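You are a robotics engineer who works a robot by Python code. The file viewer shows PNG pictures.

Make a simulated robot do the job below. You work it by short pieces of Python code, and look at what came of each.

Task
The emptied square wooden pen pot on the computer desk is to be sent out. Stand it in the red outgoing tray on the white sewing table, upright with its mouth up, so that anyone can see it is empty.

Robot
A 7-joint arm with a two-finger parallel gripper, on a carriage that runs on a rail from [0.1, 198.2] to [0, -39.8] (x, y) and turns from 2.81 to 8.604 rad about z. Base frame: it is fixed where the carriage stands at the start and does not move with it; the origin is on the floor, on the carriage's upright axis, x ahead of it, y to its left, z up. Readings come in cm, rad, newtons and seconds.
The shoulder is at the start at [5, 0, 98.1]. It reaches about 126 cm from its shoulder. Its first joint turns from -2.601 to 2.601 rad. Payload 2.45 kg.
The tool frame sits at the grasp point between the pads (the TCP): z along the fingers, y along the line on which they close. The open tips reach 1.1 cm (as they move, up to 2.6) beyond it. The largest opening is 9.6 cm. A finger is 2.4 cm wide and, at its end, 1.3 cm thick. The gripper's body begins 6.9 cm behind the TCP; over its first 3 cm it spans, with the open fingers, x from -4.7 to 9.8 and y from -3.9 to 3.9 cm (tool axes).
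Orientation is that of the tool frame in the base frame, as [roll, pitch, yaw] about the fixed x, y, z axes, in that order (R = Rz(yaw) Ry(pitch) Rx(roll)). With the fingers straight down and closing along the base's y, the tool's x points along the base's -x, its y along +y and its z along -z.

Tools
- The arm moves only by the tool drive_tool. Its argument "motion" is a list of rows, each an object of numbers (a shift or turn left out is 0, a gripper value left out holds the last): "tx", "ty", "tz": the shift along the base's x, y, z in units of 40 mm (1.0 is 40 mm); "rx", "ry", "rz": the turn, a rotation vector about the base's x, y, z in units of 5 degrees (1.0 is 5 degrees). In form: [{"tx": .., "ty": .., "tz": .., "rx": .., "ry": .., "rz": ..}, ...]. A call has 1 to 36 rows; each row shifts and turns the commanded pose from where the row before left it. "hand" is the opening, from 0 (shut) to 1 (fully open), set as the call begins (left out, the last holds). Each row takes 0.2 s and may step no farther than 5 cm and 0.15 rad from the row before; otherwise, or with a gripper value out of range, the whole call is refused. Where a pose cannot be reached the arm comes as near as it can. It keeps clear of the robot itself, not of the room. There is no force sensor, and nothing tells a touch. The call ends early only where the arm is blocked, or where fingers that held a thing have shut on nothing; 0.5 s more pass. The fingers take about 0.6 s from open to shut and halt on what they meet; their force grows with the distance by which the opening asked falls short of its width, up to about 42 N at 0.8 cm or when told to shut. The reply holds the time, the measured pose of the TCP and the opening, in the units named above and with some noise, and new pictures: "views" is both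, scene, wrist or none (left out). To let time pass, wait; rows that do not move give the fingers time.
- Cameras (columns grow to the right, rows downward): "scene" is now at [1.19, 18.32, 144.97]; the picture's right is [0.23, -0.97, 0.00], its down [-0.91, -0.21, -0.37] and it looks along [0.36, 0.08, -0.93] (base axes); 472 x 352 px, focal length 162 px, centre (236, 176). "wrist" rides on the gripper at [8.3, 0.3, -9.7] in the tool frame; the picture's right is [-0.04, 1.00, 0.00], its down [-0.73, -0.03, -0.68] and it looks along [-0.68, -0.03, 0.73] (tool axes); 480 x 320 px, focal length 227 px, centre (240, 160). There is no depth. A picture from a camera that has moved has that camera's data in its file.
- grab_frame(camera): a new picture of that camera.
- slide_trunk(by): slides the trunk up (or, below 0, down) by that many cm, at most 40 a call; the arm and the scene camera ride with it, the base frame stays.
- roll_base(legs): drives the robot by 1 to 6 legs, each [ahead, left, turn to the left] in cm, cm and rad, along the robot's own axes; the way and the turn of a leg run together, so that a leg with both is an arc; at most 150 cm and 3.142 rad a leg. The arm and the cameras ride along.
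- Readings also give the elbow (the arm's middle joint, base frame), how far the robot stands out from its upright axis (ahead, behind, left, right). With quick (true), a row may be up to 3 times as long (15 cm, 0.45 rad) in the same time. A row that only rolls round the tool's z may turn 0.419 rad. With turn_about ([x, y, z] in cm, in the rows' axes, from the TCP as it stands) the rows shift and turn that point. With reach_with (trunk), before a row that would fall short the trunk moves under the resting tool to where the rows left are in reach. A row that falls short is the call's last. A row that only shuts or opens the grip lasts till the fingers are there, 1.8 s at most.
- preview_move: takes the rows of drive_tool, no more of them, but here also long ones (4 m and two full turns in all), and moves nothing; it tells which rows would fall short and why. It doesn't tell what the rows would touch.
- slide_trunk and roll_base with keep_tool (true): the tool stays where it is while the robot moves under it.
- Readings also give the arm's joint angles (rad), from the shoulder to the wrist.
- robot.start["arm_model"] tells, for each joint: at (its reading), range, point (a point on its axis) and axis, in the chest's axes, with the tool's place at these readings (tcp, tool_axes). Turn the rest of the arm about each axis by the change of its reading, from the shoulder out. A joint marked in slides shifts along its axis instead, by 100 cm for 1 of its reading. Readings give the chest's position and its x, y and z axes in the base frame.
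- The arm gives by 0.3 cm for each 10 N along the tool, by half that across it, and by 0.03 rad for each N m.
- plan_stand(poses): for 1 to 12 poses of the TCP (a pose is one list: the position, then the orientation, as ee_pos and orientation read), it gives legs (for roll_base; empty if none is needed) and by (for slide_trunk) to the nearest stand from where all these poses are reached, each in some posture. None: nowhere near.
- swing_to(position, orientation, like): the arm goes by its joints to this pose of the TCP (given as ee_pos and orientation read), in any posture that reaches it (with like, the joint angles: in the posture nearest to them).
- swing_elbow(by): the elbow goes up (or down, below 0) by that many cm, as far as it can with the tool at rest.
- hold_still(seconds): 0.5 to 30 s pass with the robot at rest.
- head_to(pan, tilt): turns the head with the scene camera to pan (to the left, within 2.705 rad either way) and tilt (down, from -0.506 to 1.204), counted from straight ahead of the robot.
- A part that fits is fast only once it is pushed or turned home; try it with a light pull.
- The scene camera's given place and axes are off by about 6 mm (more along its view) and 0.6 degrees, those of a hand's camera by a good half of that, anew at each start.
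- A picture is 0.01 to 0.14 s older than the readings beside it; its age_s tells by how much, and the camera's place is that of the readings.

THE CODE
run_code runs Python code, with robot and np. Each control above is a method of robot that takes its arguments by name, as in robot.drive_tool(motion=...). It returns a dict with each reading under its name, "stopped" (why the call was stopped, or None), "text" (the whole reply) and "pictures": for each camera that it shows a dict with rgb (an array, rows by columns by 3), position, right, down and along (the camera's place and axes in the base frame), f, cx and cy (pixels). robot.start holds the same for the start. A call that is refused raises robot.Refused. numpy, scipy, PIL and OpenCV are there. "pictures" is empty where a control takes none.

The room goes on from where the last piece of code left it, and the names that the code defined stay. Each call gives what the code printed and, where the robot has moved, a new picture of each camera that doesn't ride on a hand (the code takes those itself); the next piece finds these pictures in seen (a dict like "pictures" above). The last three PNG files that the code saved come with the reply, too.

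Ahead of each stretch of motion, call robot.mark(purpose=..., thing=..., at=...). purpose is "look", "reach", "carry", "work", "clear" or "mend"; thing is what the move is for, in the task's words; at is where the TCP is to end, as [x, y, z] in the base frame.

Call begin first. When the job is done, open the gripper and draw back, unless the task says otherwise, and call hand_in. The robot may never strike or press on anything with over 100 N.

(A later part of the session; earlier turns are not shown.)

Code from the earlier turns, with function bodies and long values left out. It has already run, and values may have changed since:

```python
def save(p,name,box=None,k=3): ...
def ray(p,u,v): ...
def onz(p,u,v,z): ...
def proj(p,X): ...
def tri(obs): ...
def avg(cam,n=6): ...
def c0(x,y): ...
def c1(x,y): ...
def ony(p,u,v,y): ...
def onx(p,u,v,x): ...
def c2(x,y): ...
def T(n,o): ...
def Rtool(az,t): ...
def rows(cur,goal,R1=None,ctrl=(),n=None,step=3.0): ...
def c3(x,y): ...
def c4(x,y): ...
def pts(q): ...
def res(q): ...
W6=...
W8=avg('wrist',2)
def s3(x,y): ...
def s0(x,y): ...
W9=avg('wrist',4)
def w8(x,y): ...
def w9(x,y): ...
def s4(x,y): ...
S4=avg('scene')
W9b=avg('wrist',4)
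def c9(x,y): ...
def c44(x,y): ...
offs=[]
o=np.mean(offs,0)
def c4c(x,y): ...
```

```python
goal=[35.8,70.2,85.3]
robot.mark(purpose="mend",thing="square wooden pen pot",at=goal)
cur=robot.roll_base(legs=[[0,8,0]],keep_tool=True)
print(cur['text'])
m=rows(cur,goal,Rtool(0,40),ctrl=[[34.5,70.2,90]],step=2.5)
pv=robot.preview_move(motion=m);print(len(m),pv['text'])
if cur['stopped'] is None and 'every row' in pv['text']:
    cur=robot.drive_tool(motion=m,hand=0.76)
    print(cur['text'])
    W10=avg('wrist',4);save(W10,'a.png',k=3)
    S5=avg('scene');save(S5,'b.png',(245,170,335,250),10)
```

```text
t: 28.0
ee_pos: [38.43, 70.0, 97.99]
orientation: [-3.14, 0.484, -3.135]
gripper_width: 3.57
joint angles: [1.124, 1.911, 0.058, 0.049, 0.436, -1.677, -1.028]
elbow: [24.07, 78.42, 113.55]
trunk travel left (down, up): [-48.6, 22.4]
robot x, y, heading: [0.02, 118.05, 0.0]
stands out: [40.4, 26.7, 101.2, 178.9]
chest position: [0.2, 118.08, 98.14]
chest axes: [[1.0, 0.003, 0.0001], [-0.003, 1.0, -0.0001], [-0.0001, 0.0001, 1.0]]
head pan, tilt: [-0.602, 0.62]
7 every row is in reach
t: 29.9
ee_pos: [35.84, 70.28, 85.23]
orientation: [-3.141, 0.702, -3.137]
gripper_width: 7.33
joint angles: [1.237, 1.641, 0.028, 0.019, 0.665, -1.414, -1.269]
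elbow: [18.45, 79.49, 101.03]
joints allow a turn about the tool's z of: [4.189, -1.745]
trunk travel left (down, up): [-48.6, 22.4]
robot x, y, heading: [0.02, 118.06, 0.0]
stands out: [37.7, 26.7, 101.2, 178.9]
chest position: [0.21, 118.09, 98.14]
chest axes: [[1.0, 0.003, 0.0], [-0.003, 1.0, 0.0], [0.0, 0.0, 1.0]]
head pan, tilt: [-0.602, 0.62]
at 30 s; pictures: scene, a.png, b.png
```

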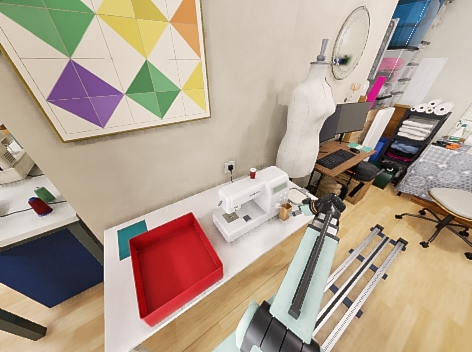

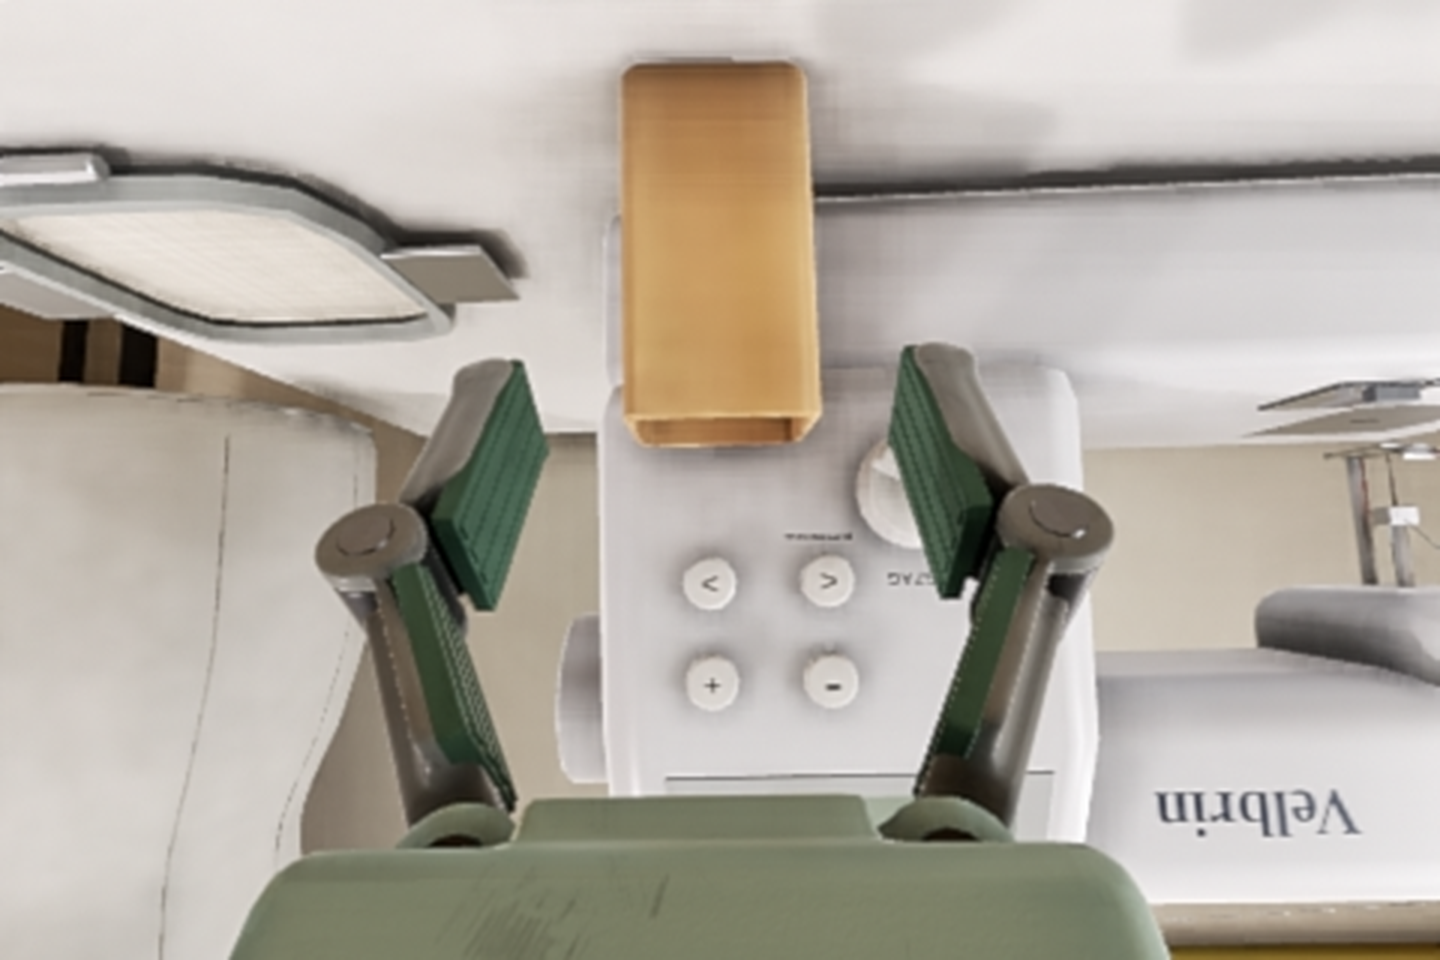

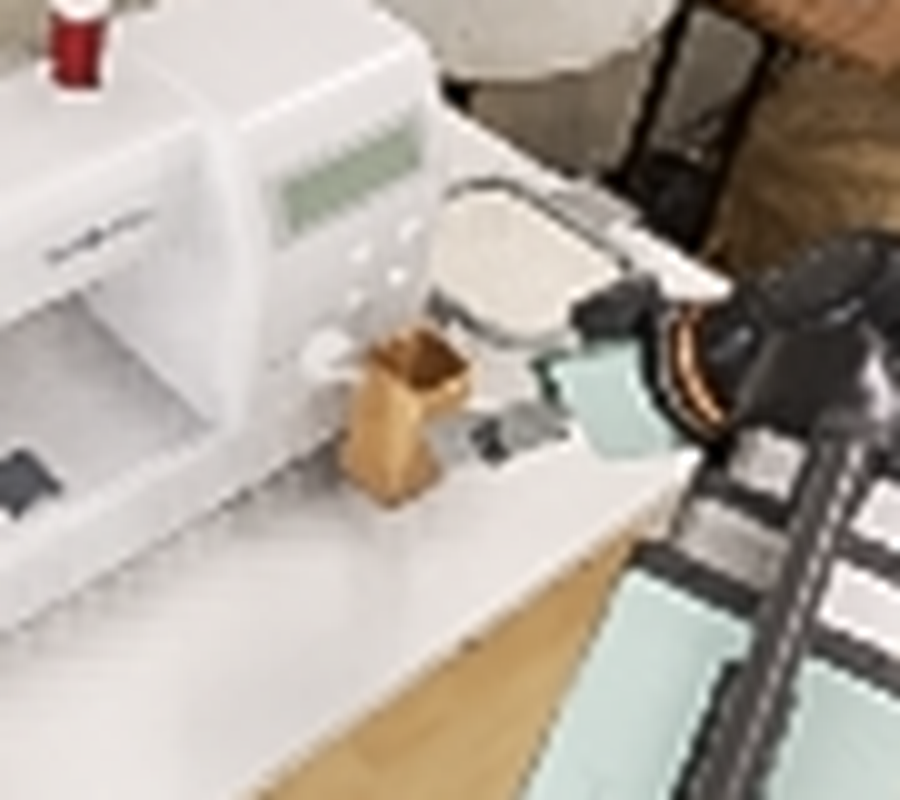

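```python
def wa(x,y): return (W10,x/3,y/3)
far=T('far rim',[c9(355,270),wa(722,447)])
T('btn +',[w9(711,308),wa(712,686)])
T('btn <',[w9(710,222),wa(710,584)])
fr=onz(*wa(722,411),far[2]);print('front rim',fr)
for x in (38.7,39.0,39.3,39.6):
    print(x,onx(*wa(722,411),x),onx(*wa(714,62),x),onx(*wa(623,412),x+.4)[1],onx(*wa(822,410),x+.4)[1])
print('knob',onx(*wa(856,490),42.6),onx(*wa(888,438),42.6),onx(*wa(905,548),44.5))
print('machine foot',onx(*wa(900,190),44.8))
# first grasp, for comparison
o,d=ray(W6,474/2,376/2);o2,d2=ray(W6,468/2,54/2);ff=np.array([np.cos(.26),np.sin(.26),0])
for D in (9.6,9.9,10.2):
    a=o+d*D/(d@ff);b=o2+d2*D/(d2@ff)
    l=ray(W6,366/2,382/2)[1];r_=ray(W6,583/2,374/2)[1]
    print(D,a,b,a[2]-b[2],np.linalg.norm(l*(D+.4)/(l@ff)-r_*(D+.4)/(r_@ff)))
```

```text
far rim [43.93 70.25 83.57] [ 1.1 -0.  -1.2  0. ]
btn + [44.31 69.76 90.75] [ 1.1  0.  -1.1  0. ]
btn < [44.12 69.78 87.72] [ 1.1  0.  -1.1  0. ]
front rim [39.01 70.48 83.57]
38.7 [38.7  70.49 83.64] [38.7  70.52 74.89] 68.1324795580698 72.82943173262811
39.0 [39.   70.48 83.57] [39.   70.52 74.65] 68.08233603818564 72.86892470462483
39.3 [39.3  70.47 83.51] [39.3  70.51 74.41] 68.03219251830149 72.90841767662155
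39.6 [39.6  70.47 83.44] [39.6  70.51 74.17] 67.98204899841731 72.94791064861826
knob [42.6  74.14 85.16] [42.6  75.13 83.69] [44.5  75.89 86.79]
machine foot [44.8  76.5  74.94]
9.6 [ 75.6  -56.02  83.65] [ 75.6  -56.05  74.38] 9.268087821979833 4.86813274245194
9.9 [ 75.89 -55.95  83.58] [ 75.9  -55.99  74.02] 9.557715566416718 5.014176724725498
10.2 [ 76.18 -55.89  83.51] [ 76.19 -55.92  73.67] 9.847343310853589 5.160220706999057
at 30 s; pictures: none, as the robot has not moved
```

```python
G2=np.array([41.0,70.35,79.8])
robot.mark(purpose="mend",thing="square wooden pen pot",at=G2.tolist())
cur=robot.drive_tool(motion=rows(cur,G2,Rtool(0,40),step=1.8))
print(cur['ee_pos'],cur['orientation'],cur['gripper_width'],cur['stopped'])
W11=avg('wrist',3);save(W11,'a.png',k=2)
if cur['stopped'] is None and np.linalg.norm(np.array(cur['ee_pos'])-G2)<0.6:
    cur=robot.drive_tool(motion=[{}],hand=0.0)
    print(cur['text'])
    W12=avg('wrist',3);save(W12,'b.png',k=2)
    grasp2=cur
```

```text
[41.09, 70.25, 79.74] [3.14, 0.7, 3.135] 7.33 None
t: 32.7
ee_pos: [41.09, 70.24, 79.73]
orientation: [3.139, 0.697, 3.134]
gripper_width: 5.06
joint angles: [1.143, 1.538, 0.037, 0.028, 0.656, -1.269, -1.248]
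elbow: [22.91, 79.42, 96.27]
joints allow a turn about the tool's z of: [4.189, -1.745]
trunk travel left (down, up): [-48.6, 22.4]
robot x, y, heading: [0.02, 118.06, 0.0]
stands out: [43.3, 26.7, 101.2, 178.9]
chest position: [0.21, 118.09, 98.14]
chest axes: [[1.0, 0.003, 0.0], [-0.003, 1.0, 0.0], [0.0, 0.0, 1.0]]
head pan, tilt: [-0.602, 0.62]
at 33 s; pictures: scene, a.png, b.png
```

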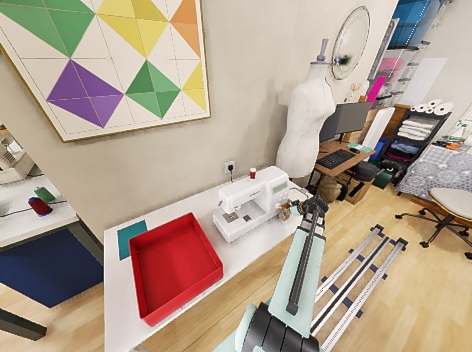

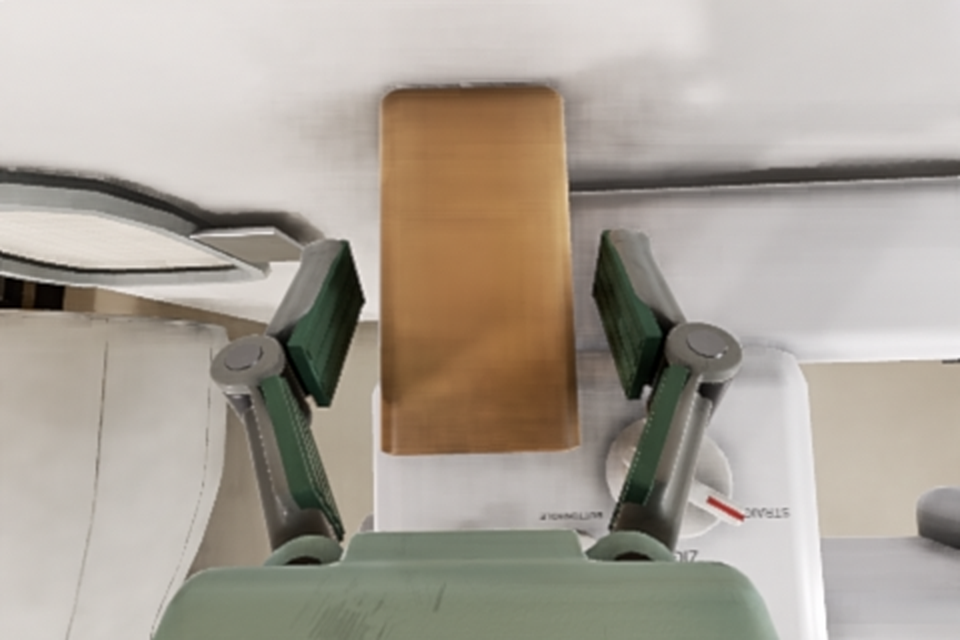

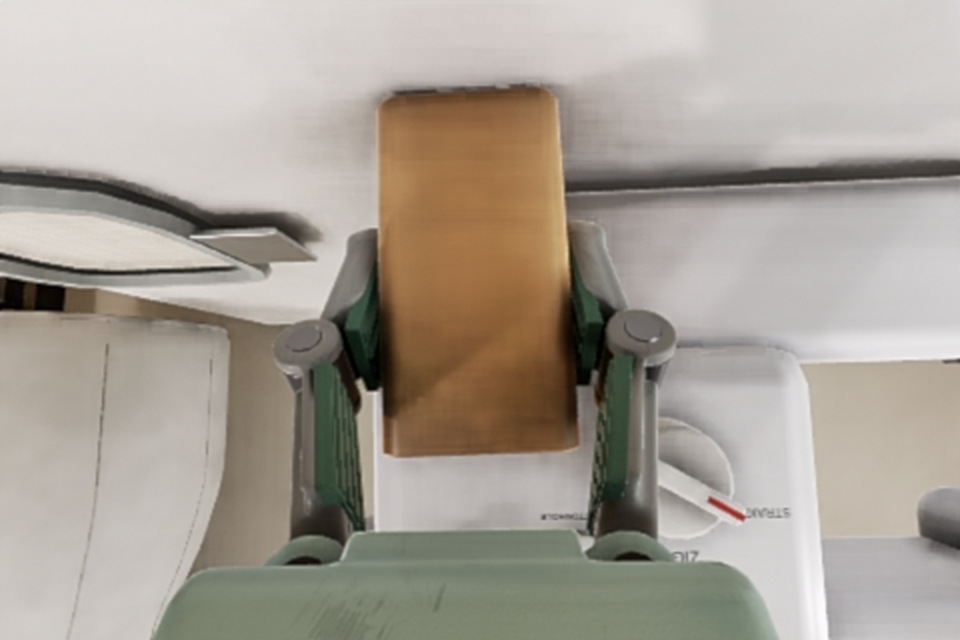

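```python
print('other table leg',onz(S5,42,338,0),'its top',onz(S5,75,216,74),onz(S5,0,246,74))
goal=[35.3,70.25,93.0]
m=rows(cur,goal,Rtool(0,40),ctrl=[[35.5,70.25,85.0]],step=2.2)
pv=robot.preview_move(motion=m);print(len(m),pv['text'])
if 'every row' in pv['text']:
    robot.mark(purpose="carry",thing="square wooden pen pot",at=goal)
    cur=robot.drive_tool(motion=m)
    print(cur['text'])
    W13=avg('wrist',3);save(W13,'a.png',k=2)
```

```text
other table leg [ 96.12 221.66   0.  ] its top [110.64 172.53  74.  ] [107.17 201.45  74.  ]
9 every row is in reach
t: 35.0
ee_pos: [35.01, 70.48, 93.12]
orientation: [3.141, 0.698, -3.139]
gripper_width: 5.06
joint angles: [1.248, 1.796, 0.033, 0.024, 0.654, -1.545, -1.18]
elbow: [18.33, 79.72, 107.38]
joints allow a turn about the tool's z of: [4.189, -1.745]
trunk travel left (down, up): [-48.6, 22.4]
robot x, y, heading: [0.02, 118.06, 0.0]
stands out: [37.3, 26.7, 101.2, 178.9]
chest position: [0.21, 118.08, 98.14]
chest axes: [[1.0, 0.003, 0.0], [-0.003, 1.0, 0.0001], [0.0, -0.0001, 1.0]]
head pan, tilt: [-0.602, 0.62]
at 35 s; pictures: scene, a.png
```

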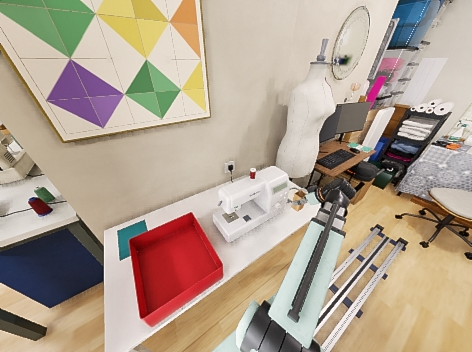

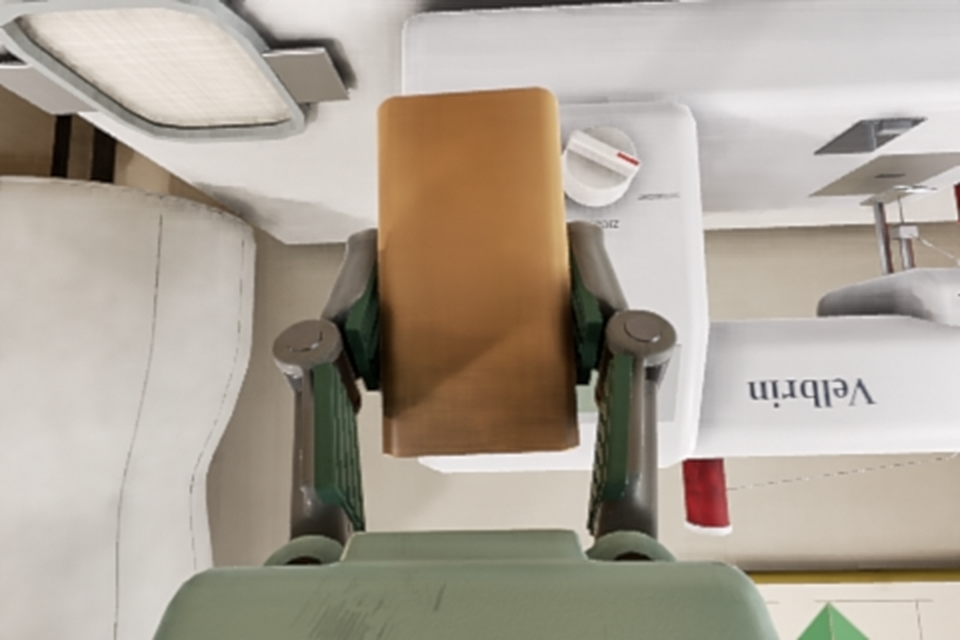

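```python
robot.mark(purpose="carry",thing="square wooden pen pot",at=[35,124.5,93.1])
cur=robot.roll_base(legs=[[0,54,0]])
print(cur['text'])
S6=avg('scene');W14=avg('wrist',4)
save(W14,'a.png',k=3)
c=proj(S6,[51,131,78]).astype(int);print(c)
save(S6,'b.png',(c[0]-60,c[1]-60,c[0]+60,c[1]+60),8)
```

```text
t: 38.2
ee_pos: [35.18, 125.49, 93.04]
orientation: [3.141, 0.698, -3.139]
gripper_width: 5.06
joint angles: [1.248, 1.794, 0.033, 0.024, 0.654, -1.543, -1.18]
elbow: [18.24, 134.54, 107.29]
trunk travel left (down, up): [-48.6, 22.4]
robot x, y, heading: [0.01, 173.1, 0.003]
stands out: [37.4, 26.7, 46.2, 233.9]
chest position: [0.07, 173.08, 98.04]
chest axes: [[1.0, 0.003, 0.0], [-0.003, 1.0, 0.0001], [0.0, -0.0001, 1.0]]
head pan, tilt: [-0.602, 0.62]
[264 205]
at 38 s; pictures: scene, a.png, b.png
```

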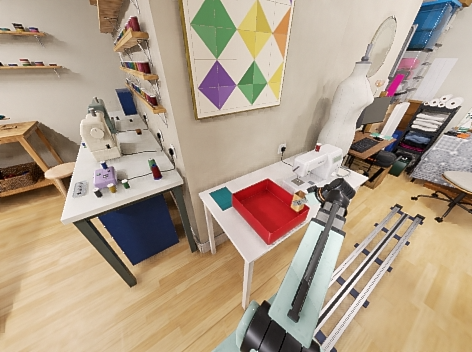

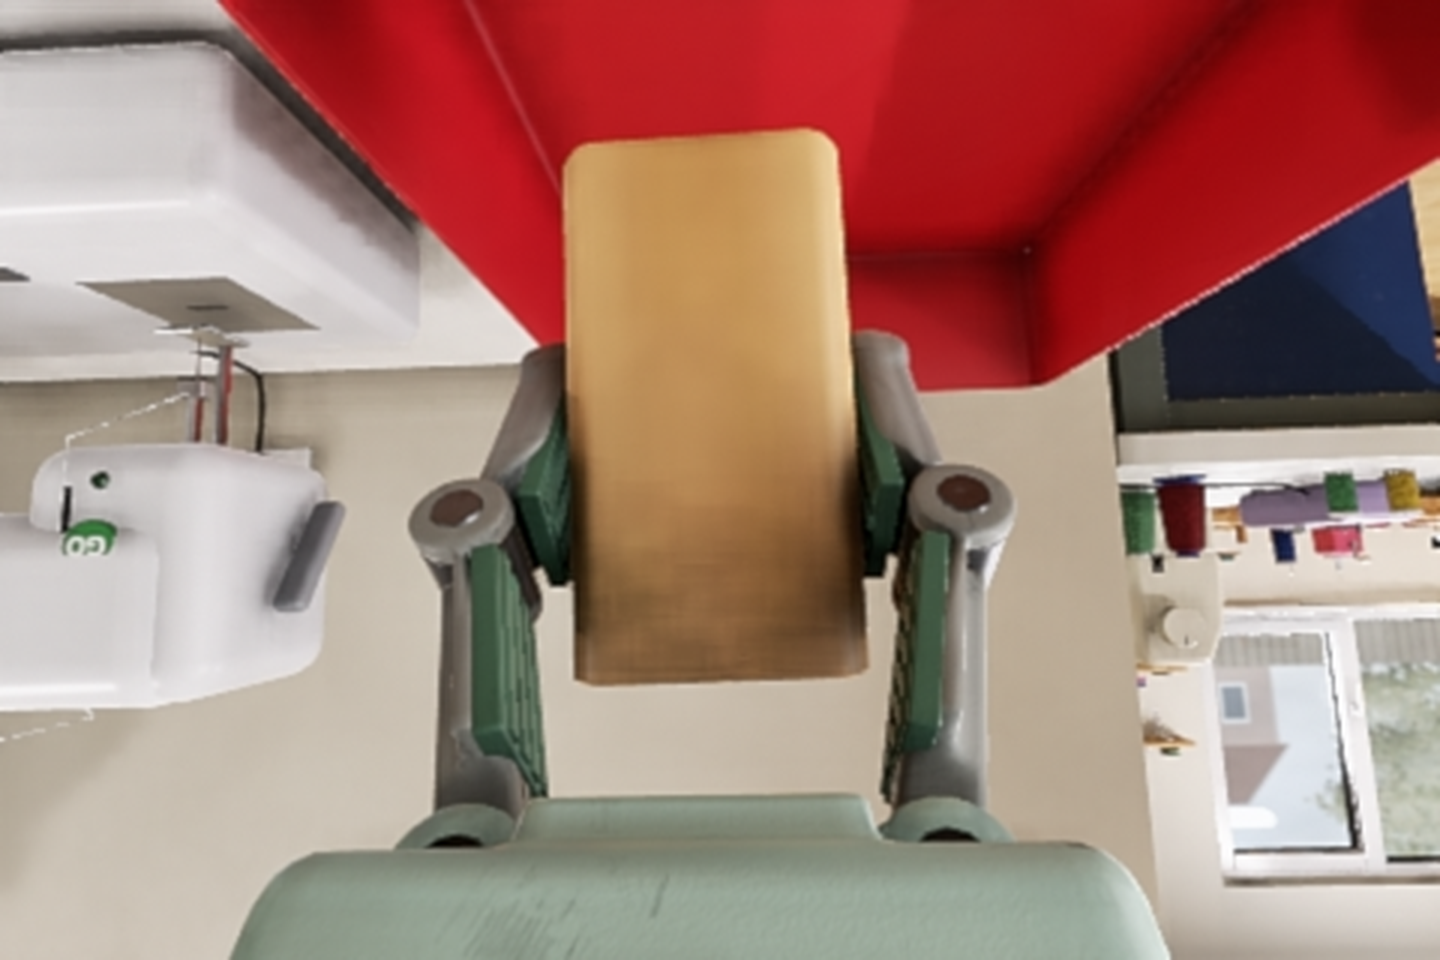

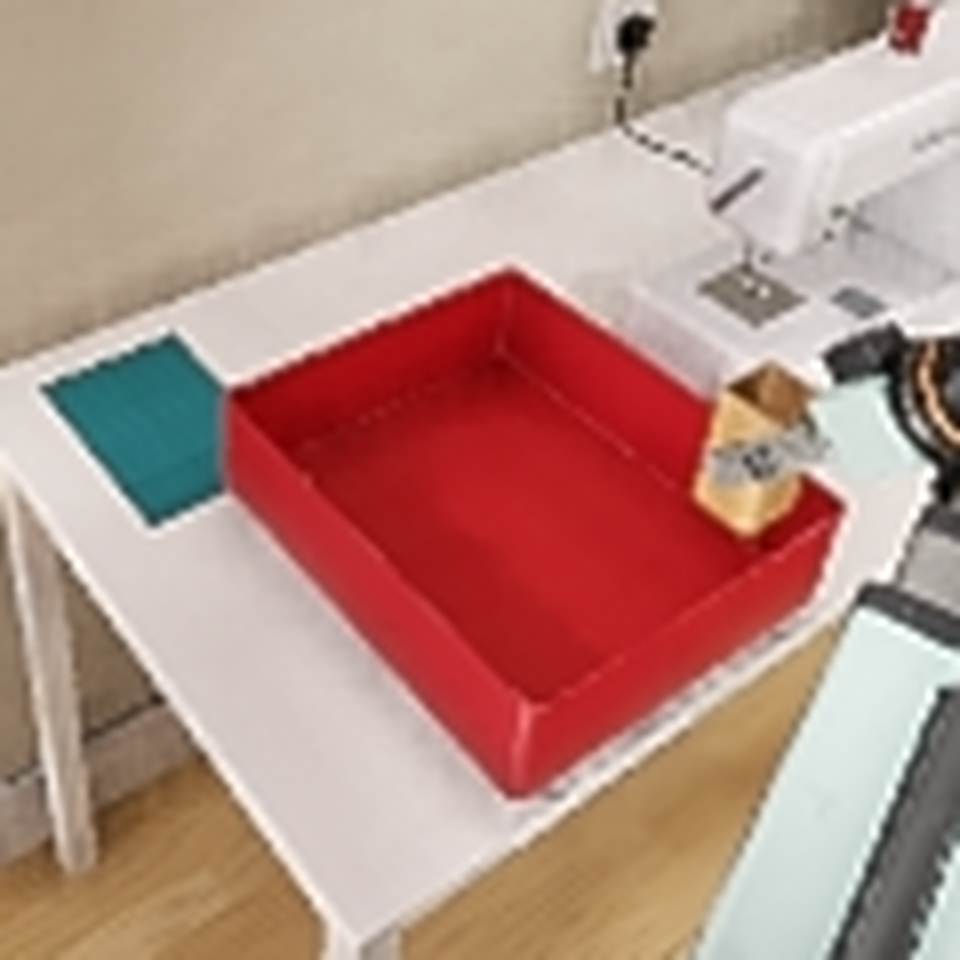

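```python
def c6(x,y): return (S6,204+x/8,145+y/8)
def c4t(x,y): return (S4,95+x/8,205+y/8)
T('rim BL',[c6(230,393),c4t(103,355)])
T('rim BR',[c6(512,266),c4t(655,108)])
T('rim FR',[c6(845,510),c4t(872,585)])
T('rim FL',[c6(528,710),s4(332,1017)])
T('floor BR',[c6(502,347),c4t(682,205)])
T('foot FL',[c6(515,802),s4(368,1037)])
T('foot FR',[c6(815,598),c4t(889,680)])
T('cloth',[c6(40,388),c4t(33,266)])
T('cloth',[c6(155,527),c4t(29,528)])
T('cloth',[c6(175,332),c4t(275,168)])
T('rim BL w',[c6(230,393),c4t(103,355),(W14,1042/3,387/3)])
for z in (74.3,74.7,75.2): 
    X=onz(W14,1027/3,250/3,z);print(X,onx(W14,1040/3,387/3,X[0]+.3),onz(W14,470/3,2/3,z),onz(W14,555/3,182/3,z),onz(W14,1240/3,5/3,z))
```

```text
rim BL [ 64.85 145.28  84.05] [-0.2 -0.4  0.2  0.5]
rim BR [ 65.4  115.83  83.37] [-0.1 -0.3  0.2  0.4]
rim FR [ 32.03 116.35  83.07] [-0.4 -0.5  0.4  0.9]
rim FL [ 32.46 145.74  83.44] [-0.2 -0.4  0.2  0.7]
floor BR [ 64.79 116.14  74.61] [-0. -0.  0.  0.]
foot FL [ 32.2  145.8   74.65] [-0.4 -0.7  0.3  1.4]
foot FR [ 31.49 116.81  74.52] [-0.2 -0.3  0.2  0.4]
cloth [ 84.26 152.5   73.92] [-0.1 -0.3  0.2  0.4]
cloth [ 64.61 152.51  74.16] [-0.2 -0.4  0.2  0.6]
cloth [ 84.37 138.63  73.69] [-0.1 -0.2  0.1  0.3]
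rim BL w [ 64.7  145.29  84.3 ] [-0.  -0.5 -0.1  0.5  0.2 -0.7]
[ 66.94 146.09  74.3 ] [ 67.24 146.27  83.79] [ 44.8  116.63  74.3 ] [ 56.54 116.6   74.3 ] [ 46.62 145.73  74.3 ]
[ 66.09 145.71  74.7 ] [ 66.39 145.88  84.01] [ 44.37 116.8   74.7 ] [ 55.89 116.78  74.7 ] [ 46.16 145.35  74.7 ]
[ 65.03 145.22  75.2 ] [ 65.33 145.39  84.28] [ 43.84 117.03  75.2 ] [ 55.08 117.    75.2 ] [ 45.58 144.87  75.2 ]
at 38 s; pictures: none, as the robot has not moved
```

```python
goal=[55,131,82.4]
m=rows(cur,goal,Rtool(0,40),ctrl=[[54,131,94],[55,131,92]],step=2.6)
pv=robot.preview_move(motion=m);print(len(m),pv['text'])
if 'every row' in pv['text']:
    robot.mark(purpose="carry",thing="square wooden pen pot",at=[55,131,80.1])
    cur=robot.drive_tool(motion=m)
    print(cur['text'])
    W15=avg('wrist',4);save(W15,'a.png',k=3)
    S7=avg('scene');save(S7,'b.png',(204,145,324,265),8)
```

```text
15 every row is in reach
t: 41.6
ee_pos: [54.92, 130.98, 82.51]
orientation: [-3.141, 0.698, -3.137]
gripper_width: 5.06
joint angles: [0.869, 1.587, 0.051, 0.044, 0.565, -1.157, -0.986]
elbow: [34.32, 138.3, 98.95]
joints allow a turn about the tool's z of: [3.84, -1.92]
trunk travel left (down, up): [-48.6, 22.4]
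robot x, y, heading: [0.01, 173.14, 0.003]
stands out: [57.2, 26.7, 46.1, 234.0]
chest position: [0.07, 173.13, 98.04]
chest axes: [[1.0, 0.003, 0.0], [-0.003, 1.0, 0.0], [0.0, 0.0, 1.0]]
head pan, tilt: [-0.602, 0.62]
at 42 s; pictures: scene, a.png, b.png
```

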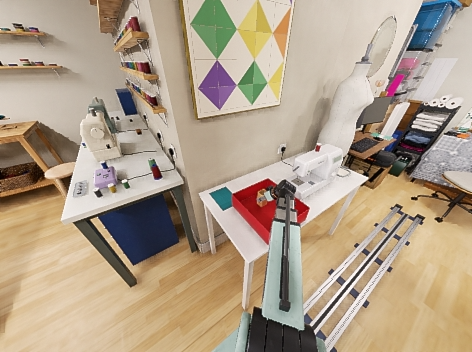

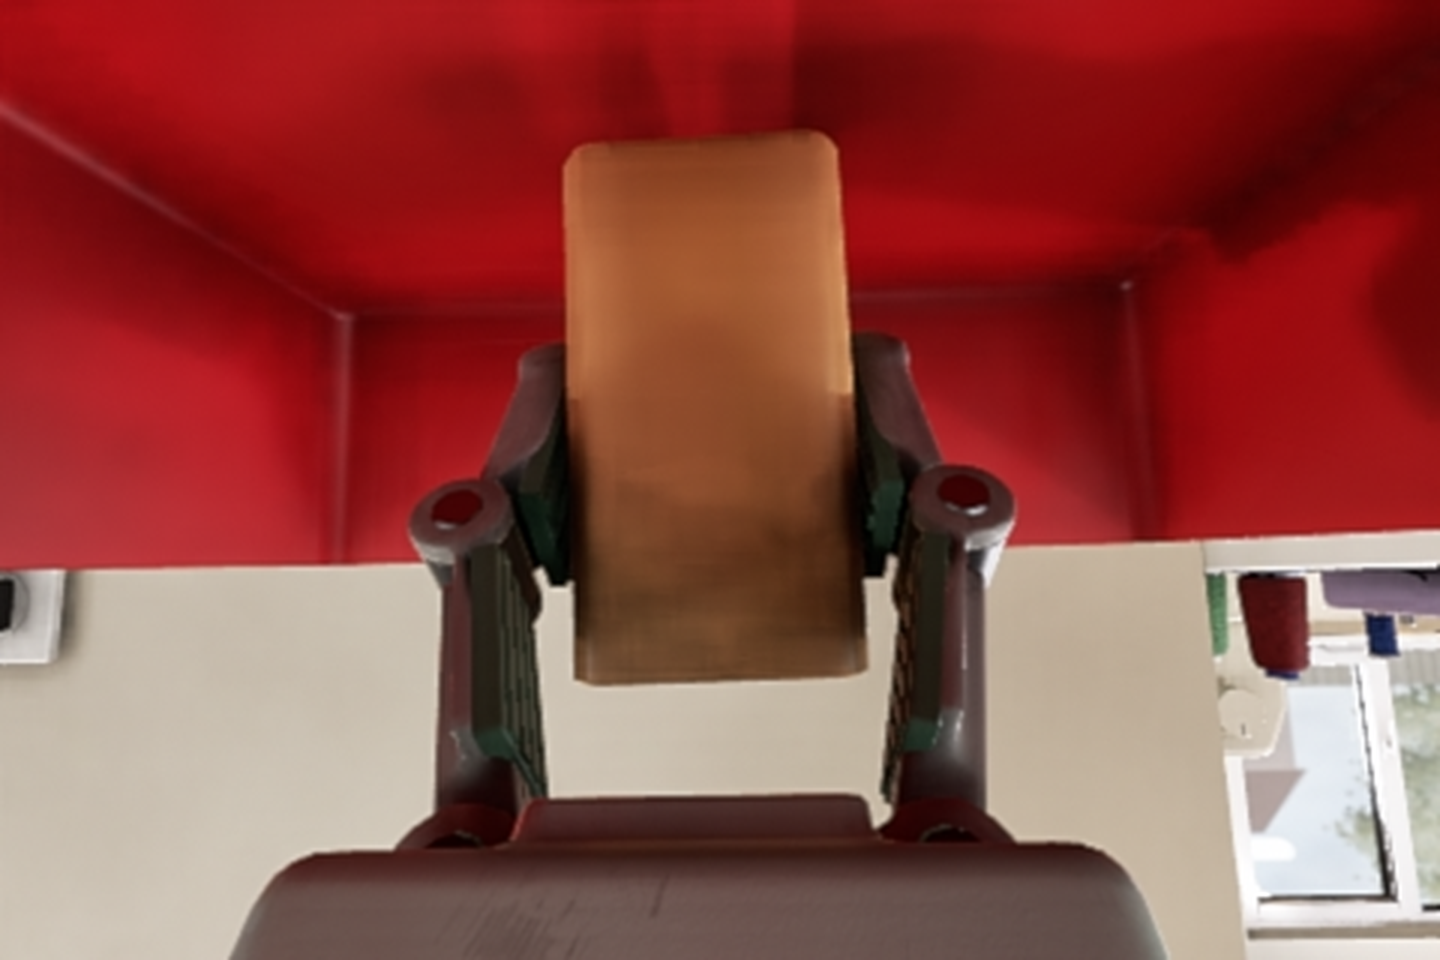

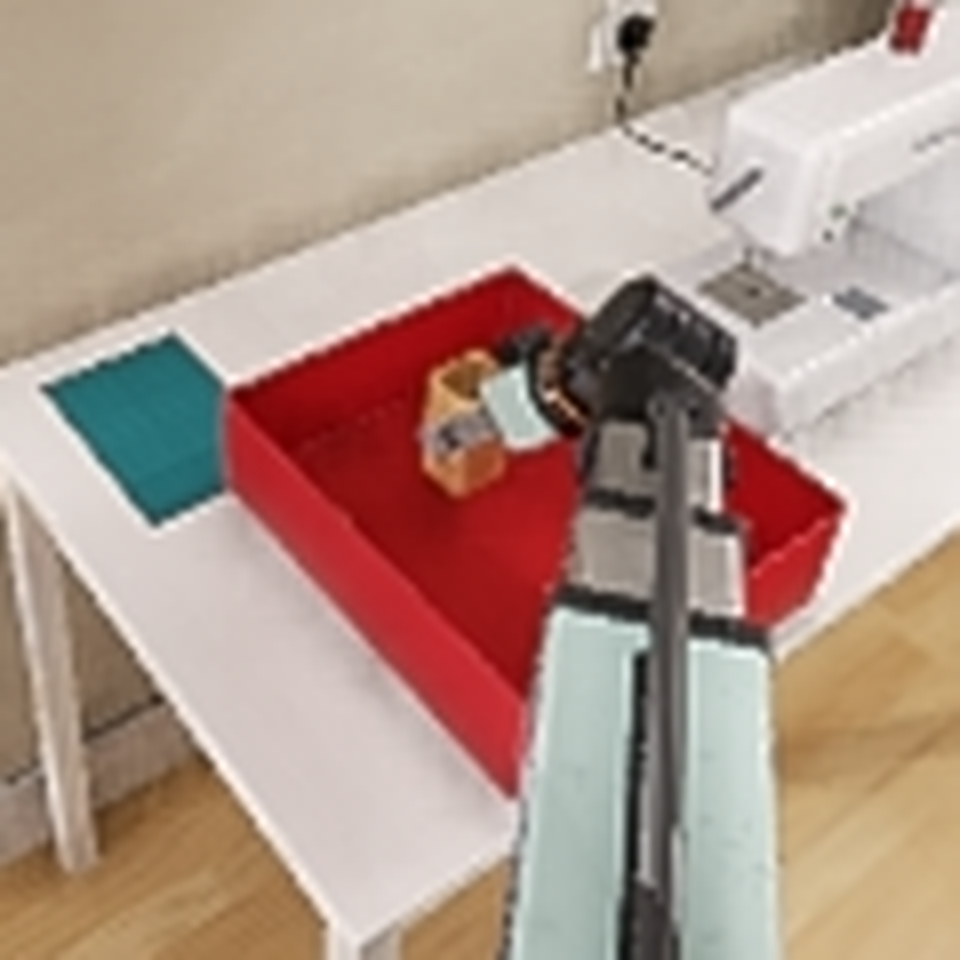

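```python
X=T('floor BL',[(W14,1027/3,250/3),(W15,1127/3,286/3)])
print(onx(W15,345/3,317/3,X[0]))
for z in (74.3,74.7,75.1): print(z,onz(W15,345/3,317/3,z),onz(W15,1127/3,286/3,z),onz(W15,3/3,108/3,z))
T('pot base on table',[wa(714,62),(W11,472/2,88/2)])
T('pot rim on table',[wa(722,411),(W11,480/2,454/2)])
```

```text
floor BL [ 67.03 146.07  74.37] [-0.3  0.5  0.6 -0.9]
[ 67.03 116.51  74.6 ]
74.3 [ 67.78 116.06  74.3 ] [ 67.46 146.26  74.3 ] [ 55.46 115.81  74.3 ]
74.7 [ 66.78 116.66  74.7 ] [ 66.47 145.67  74.7 ] [ 54.94 116.42  74.7 ]
75.1 [ 65.78 117.26  75.1 ] [ 65.49 145.08  75.1 ] [ 54.43 117.03  75.1 ]
pot base on table [38.15 70.46 75.3 ] [-1.  -0.2  1.6  0.3]
pot rim on table [38.86 70.4  83.6 ] [-1.3 -0.   1.9  0.1]
at 42 s; pictures: none, as the robot has not moved
```

```python
goal=[54.92,130.98,79.9]
robot.mark(purpose="carry",thing="square wooden pen pot",at=goal)
cur=robot.drive_tool(motion=rows(cur,goal,None,n=4))
print(cur['text'])
W16=avg('wrist',4);save(W16,'a.png',k=3)
```

```text
t: 42.9
ee_pos: [54.94, 130.96, 80.18]
orientation: [3.138, 0.704, -3.141]
gripper_width: 4.98
joint angles: [0.869, 1.543, 0.052, 0.044, 0.585, -1.119, -1.014]
elbow: [34.65, 138.68, 97.03]
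joints allow a turn about the tool's z of: [4.014, -1.92]
trunk travel left (down, up): [-48.6, 22.4]
robot x, y, heading: [0.01, 173.14, 0.003]
stands out: [57.3, 26.7, 46.1, 234.0]
chest position: [-0.03, 173.2, 98.23]
chest axes: [[1.0, 0.003, 0.0006], [-0.003, 1.0, -0.0004], [-0.0006, 0.0004, 1.0]]
head pan, tilt: [-0.602, 0.62]
at 43 s; pictures: scene, a.png
```

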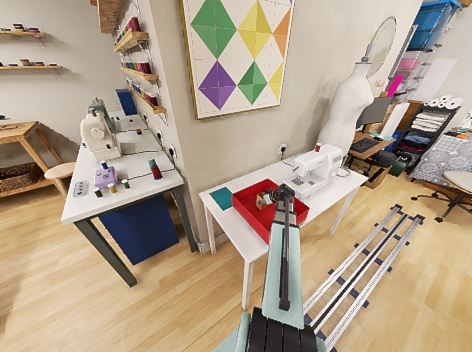

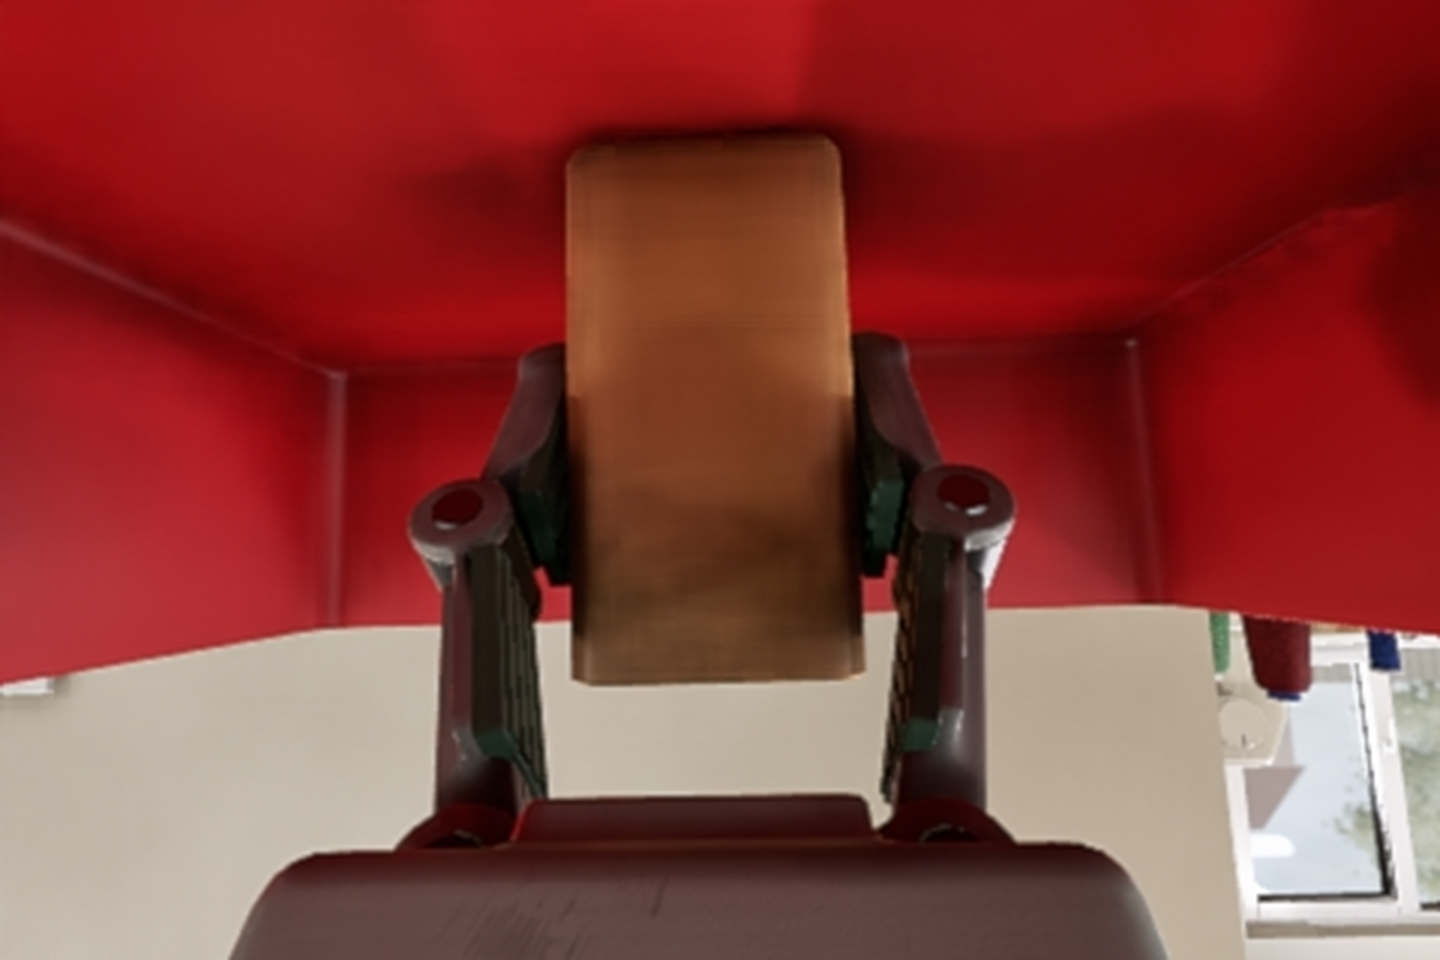

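```python
goal=[44,131,102]
robot.mark(purpose="clear",thing="square wooden pen pot",at=goal)
cur=robot.drive_tool(motion=[{}],hand=1.0)
print(cur['gripper_width'],cur['stopped'])
if cur['gripper_width']>8:
    cur=robot.drive_tool(motion=rows(cur,goal,None,ctrl=[[53,131,93]],step=3.0))
print(cur['text'])
W17=avg('wrist',4);save(W17,'a.png',k=3)
S8=avg('scene');save(S8,'b.png',(204,135,334,265),8)
```

```text
9.6 None
t: 46.8
ee_pos: [43.88, 130.78, 102.21]
orientation: [3.139, 0.696, -3.14]
gripper_width: 9.6
joint angles: [1.042, 1.969, 0.042, 0.033, 0.588, -1.573, -0.92]
elbow: [25.57, 138.66, 115.04]
joints allow a turn about the tool's z of: [3.84, -2.094]
trunk travel left (down, up): [-48.6, 22.4]
robot x, y, heading: [0.01, 173.14, 0.003]
stands out: [45.3, 26.7, 46.1, 234.0]
chest position: [0.03, 173.12, 98.15]
chest axes: [[1.0, 0.003, 0.0], [-0.003, 1.0, 0.0], [0.0, 0.0, 1.0]]
head pan, tilt: [-0.602, 0.62]
at 47 s; pictures: scene, a.png, b.png
```

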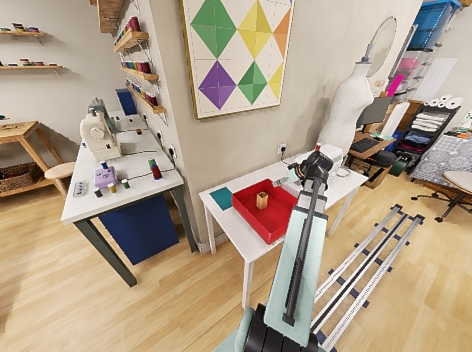

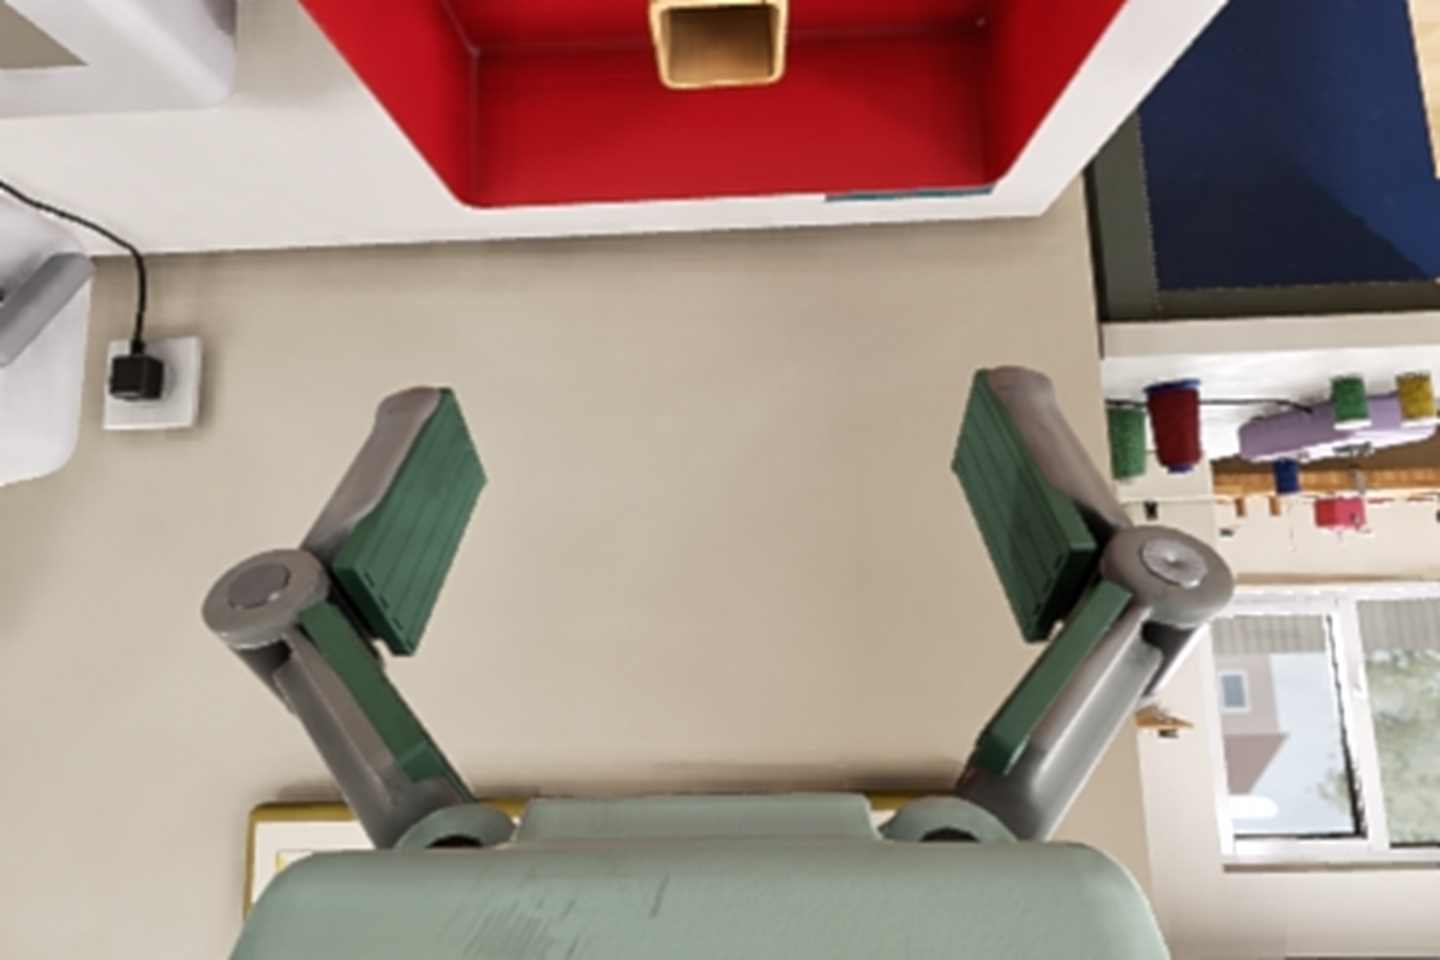

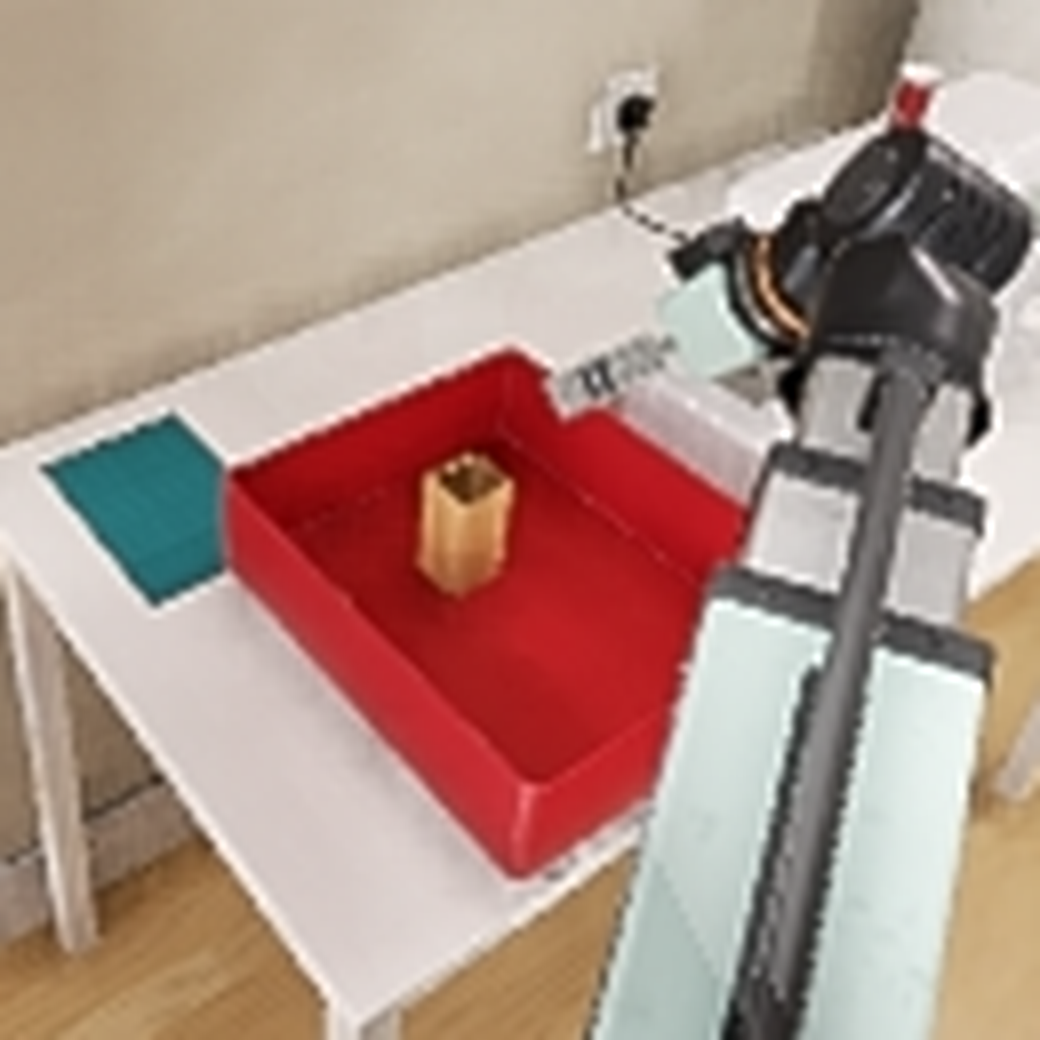

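Request:
hand_in()

```text
Handed in.
```

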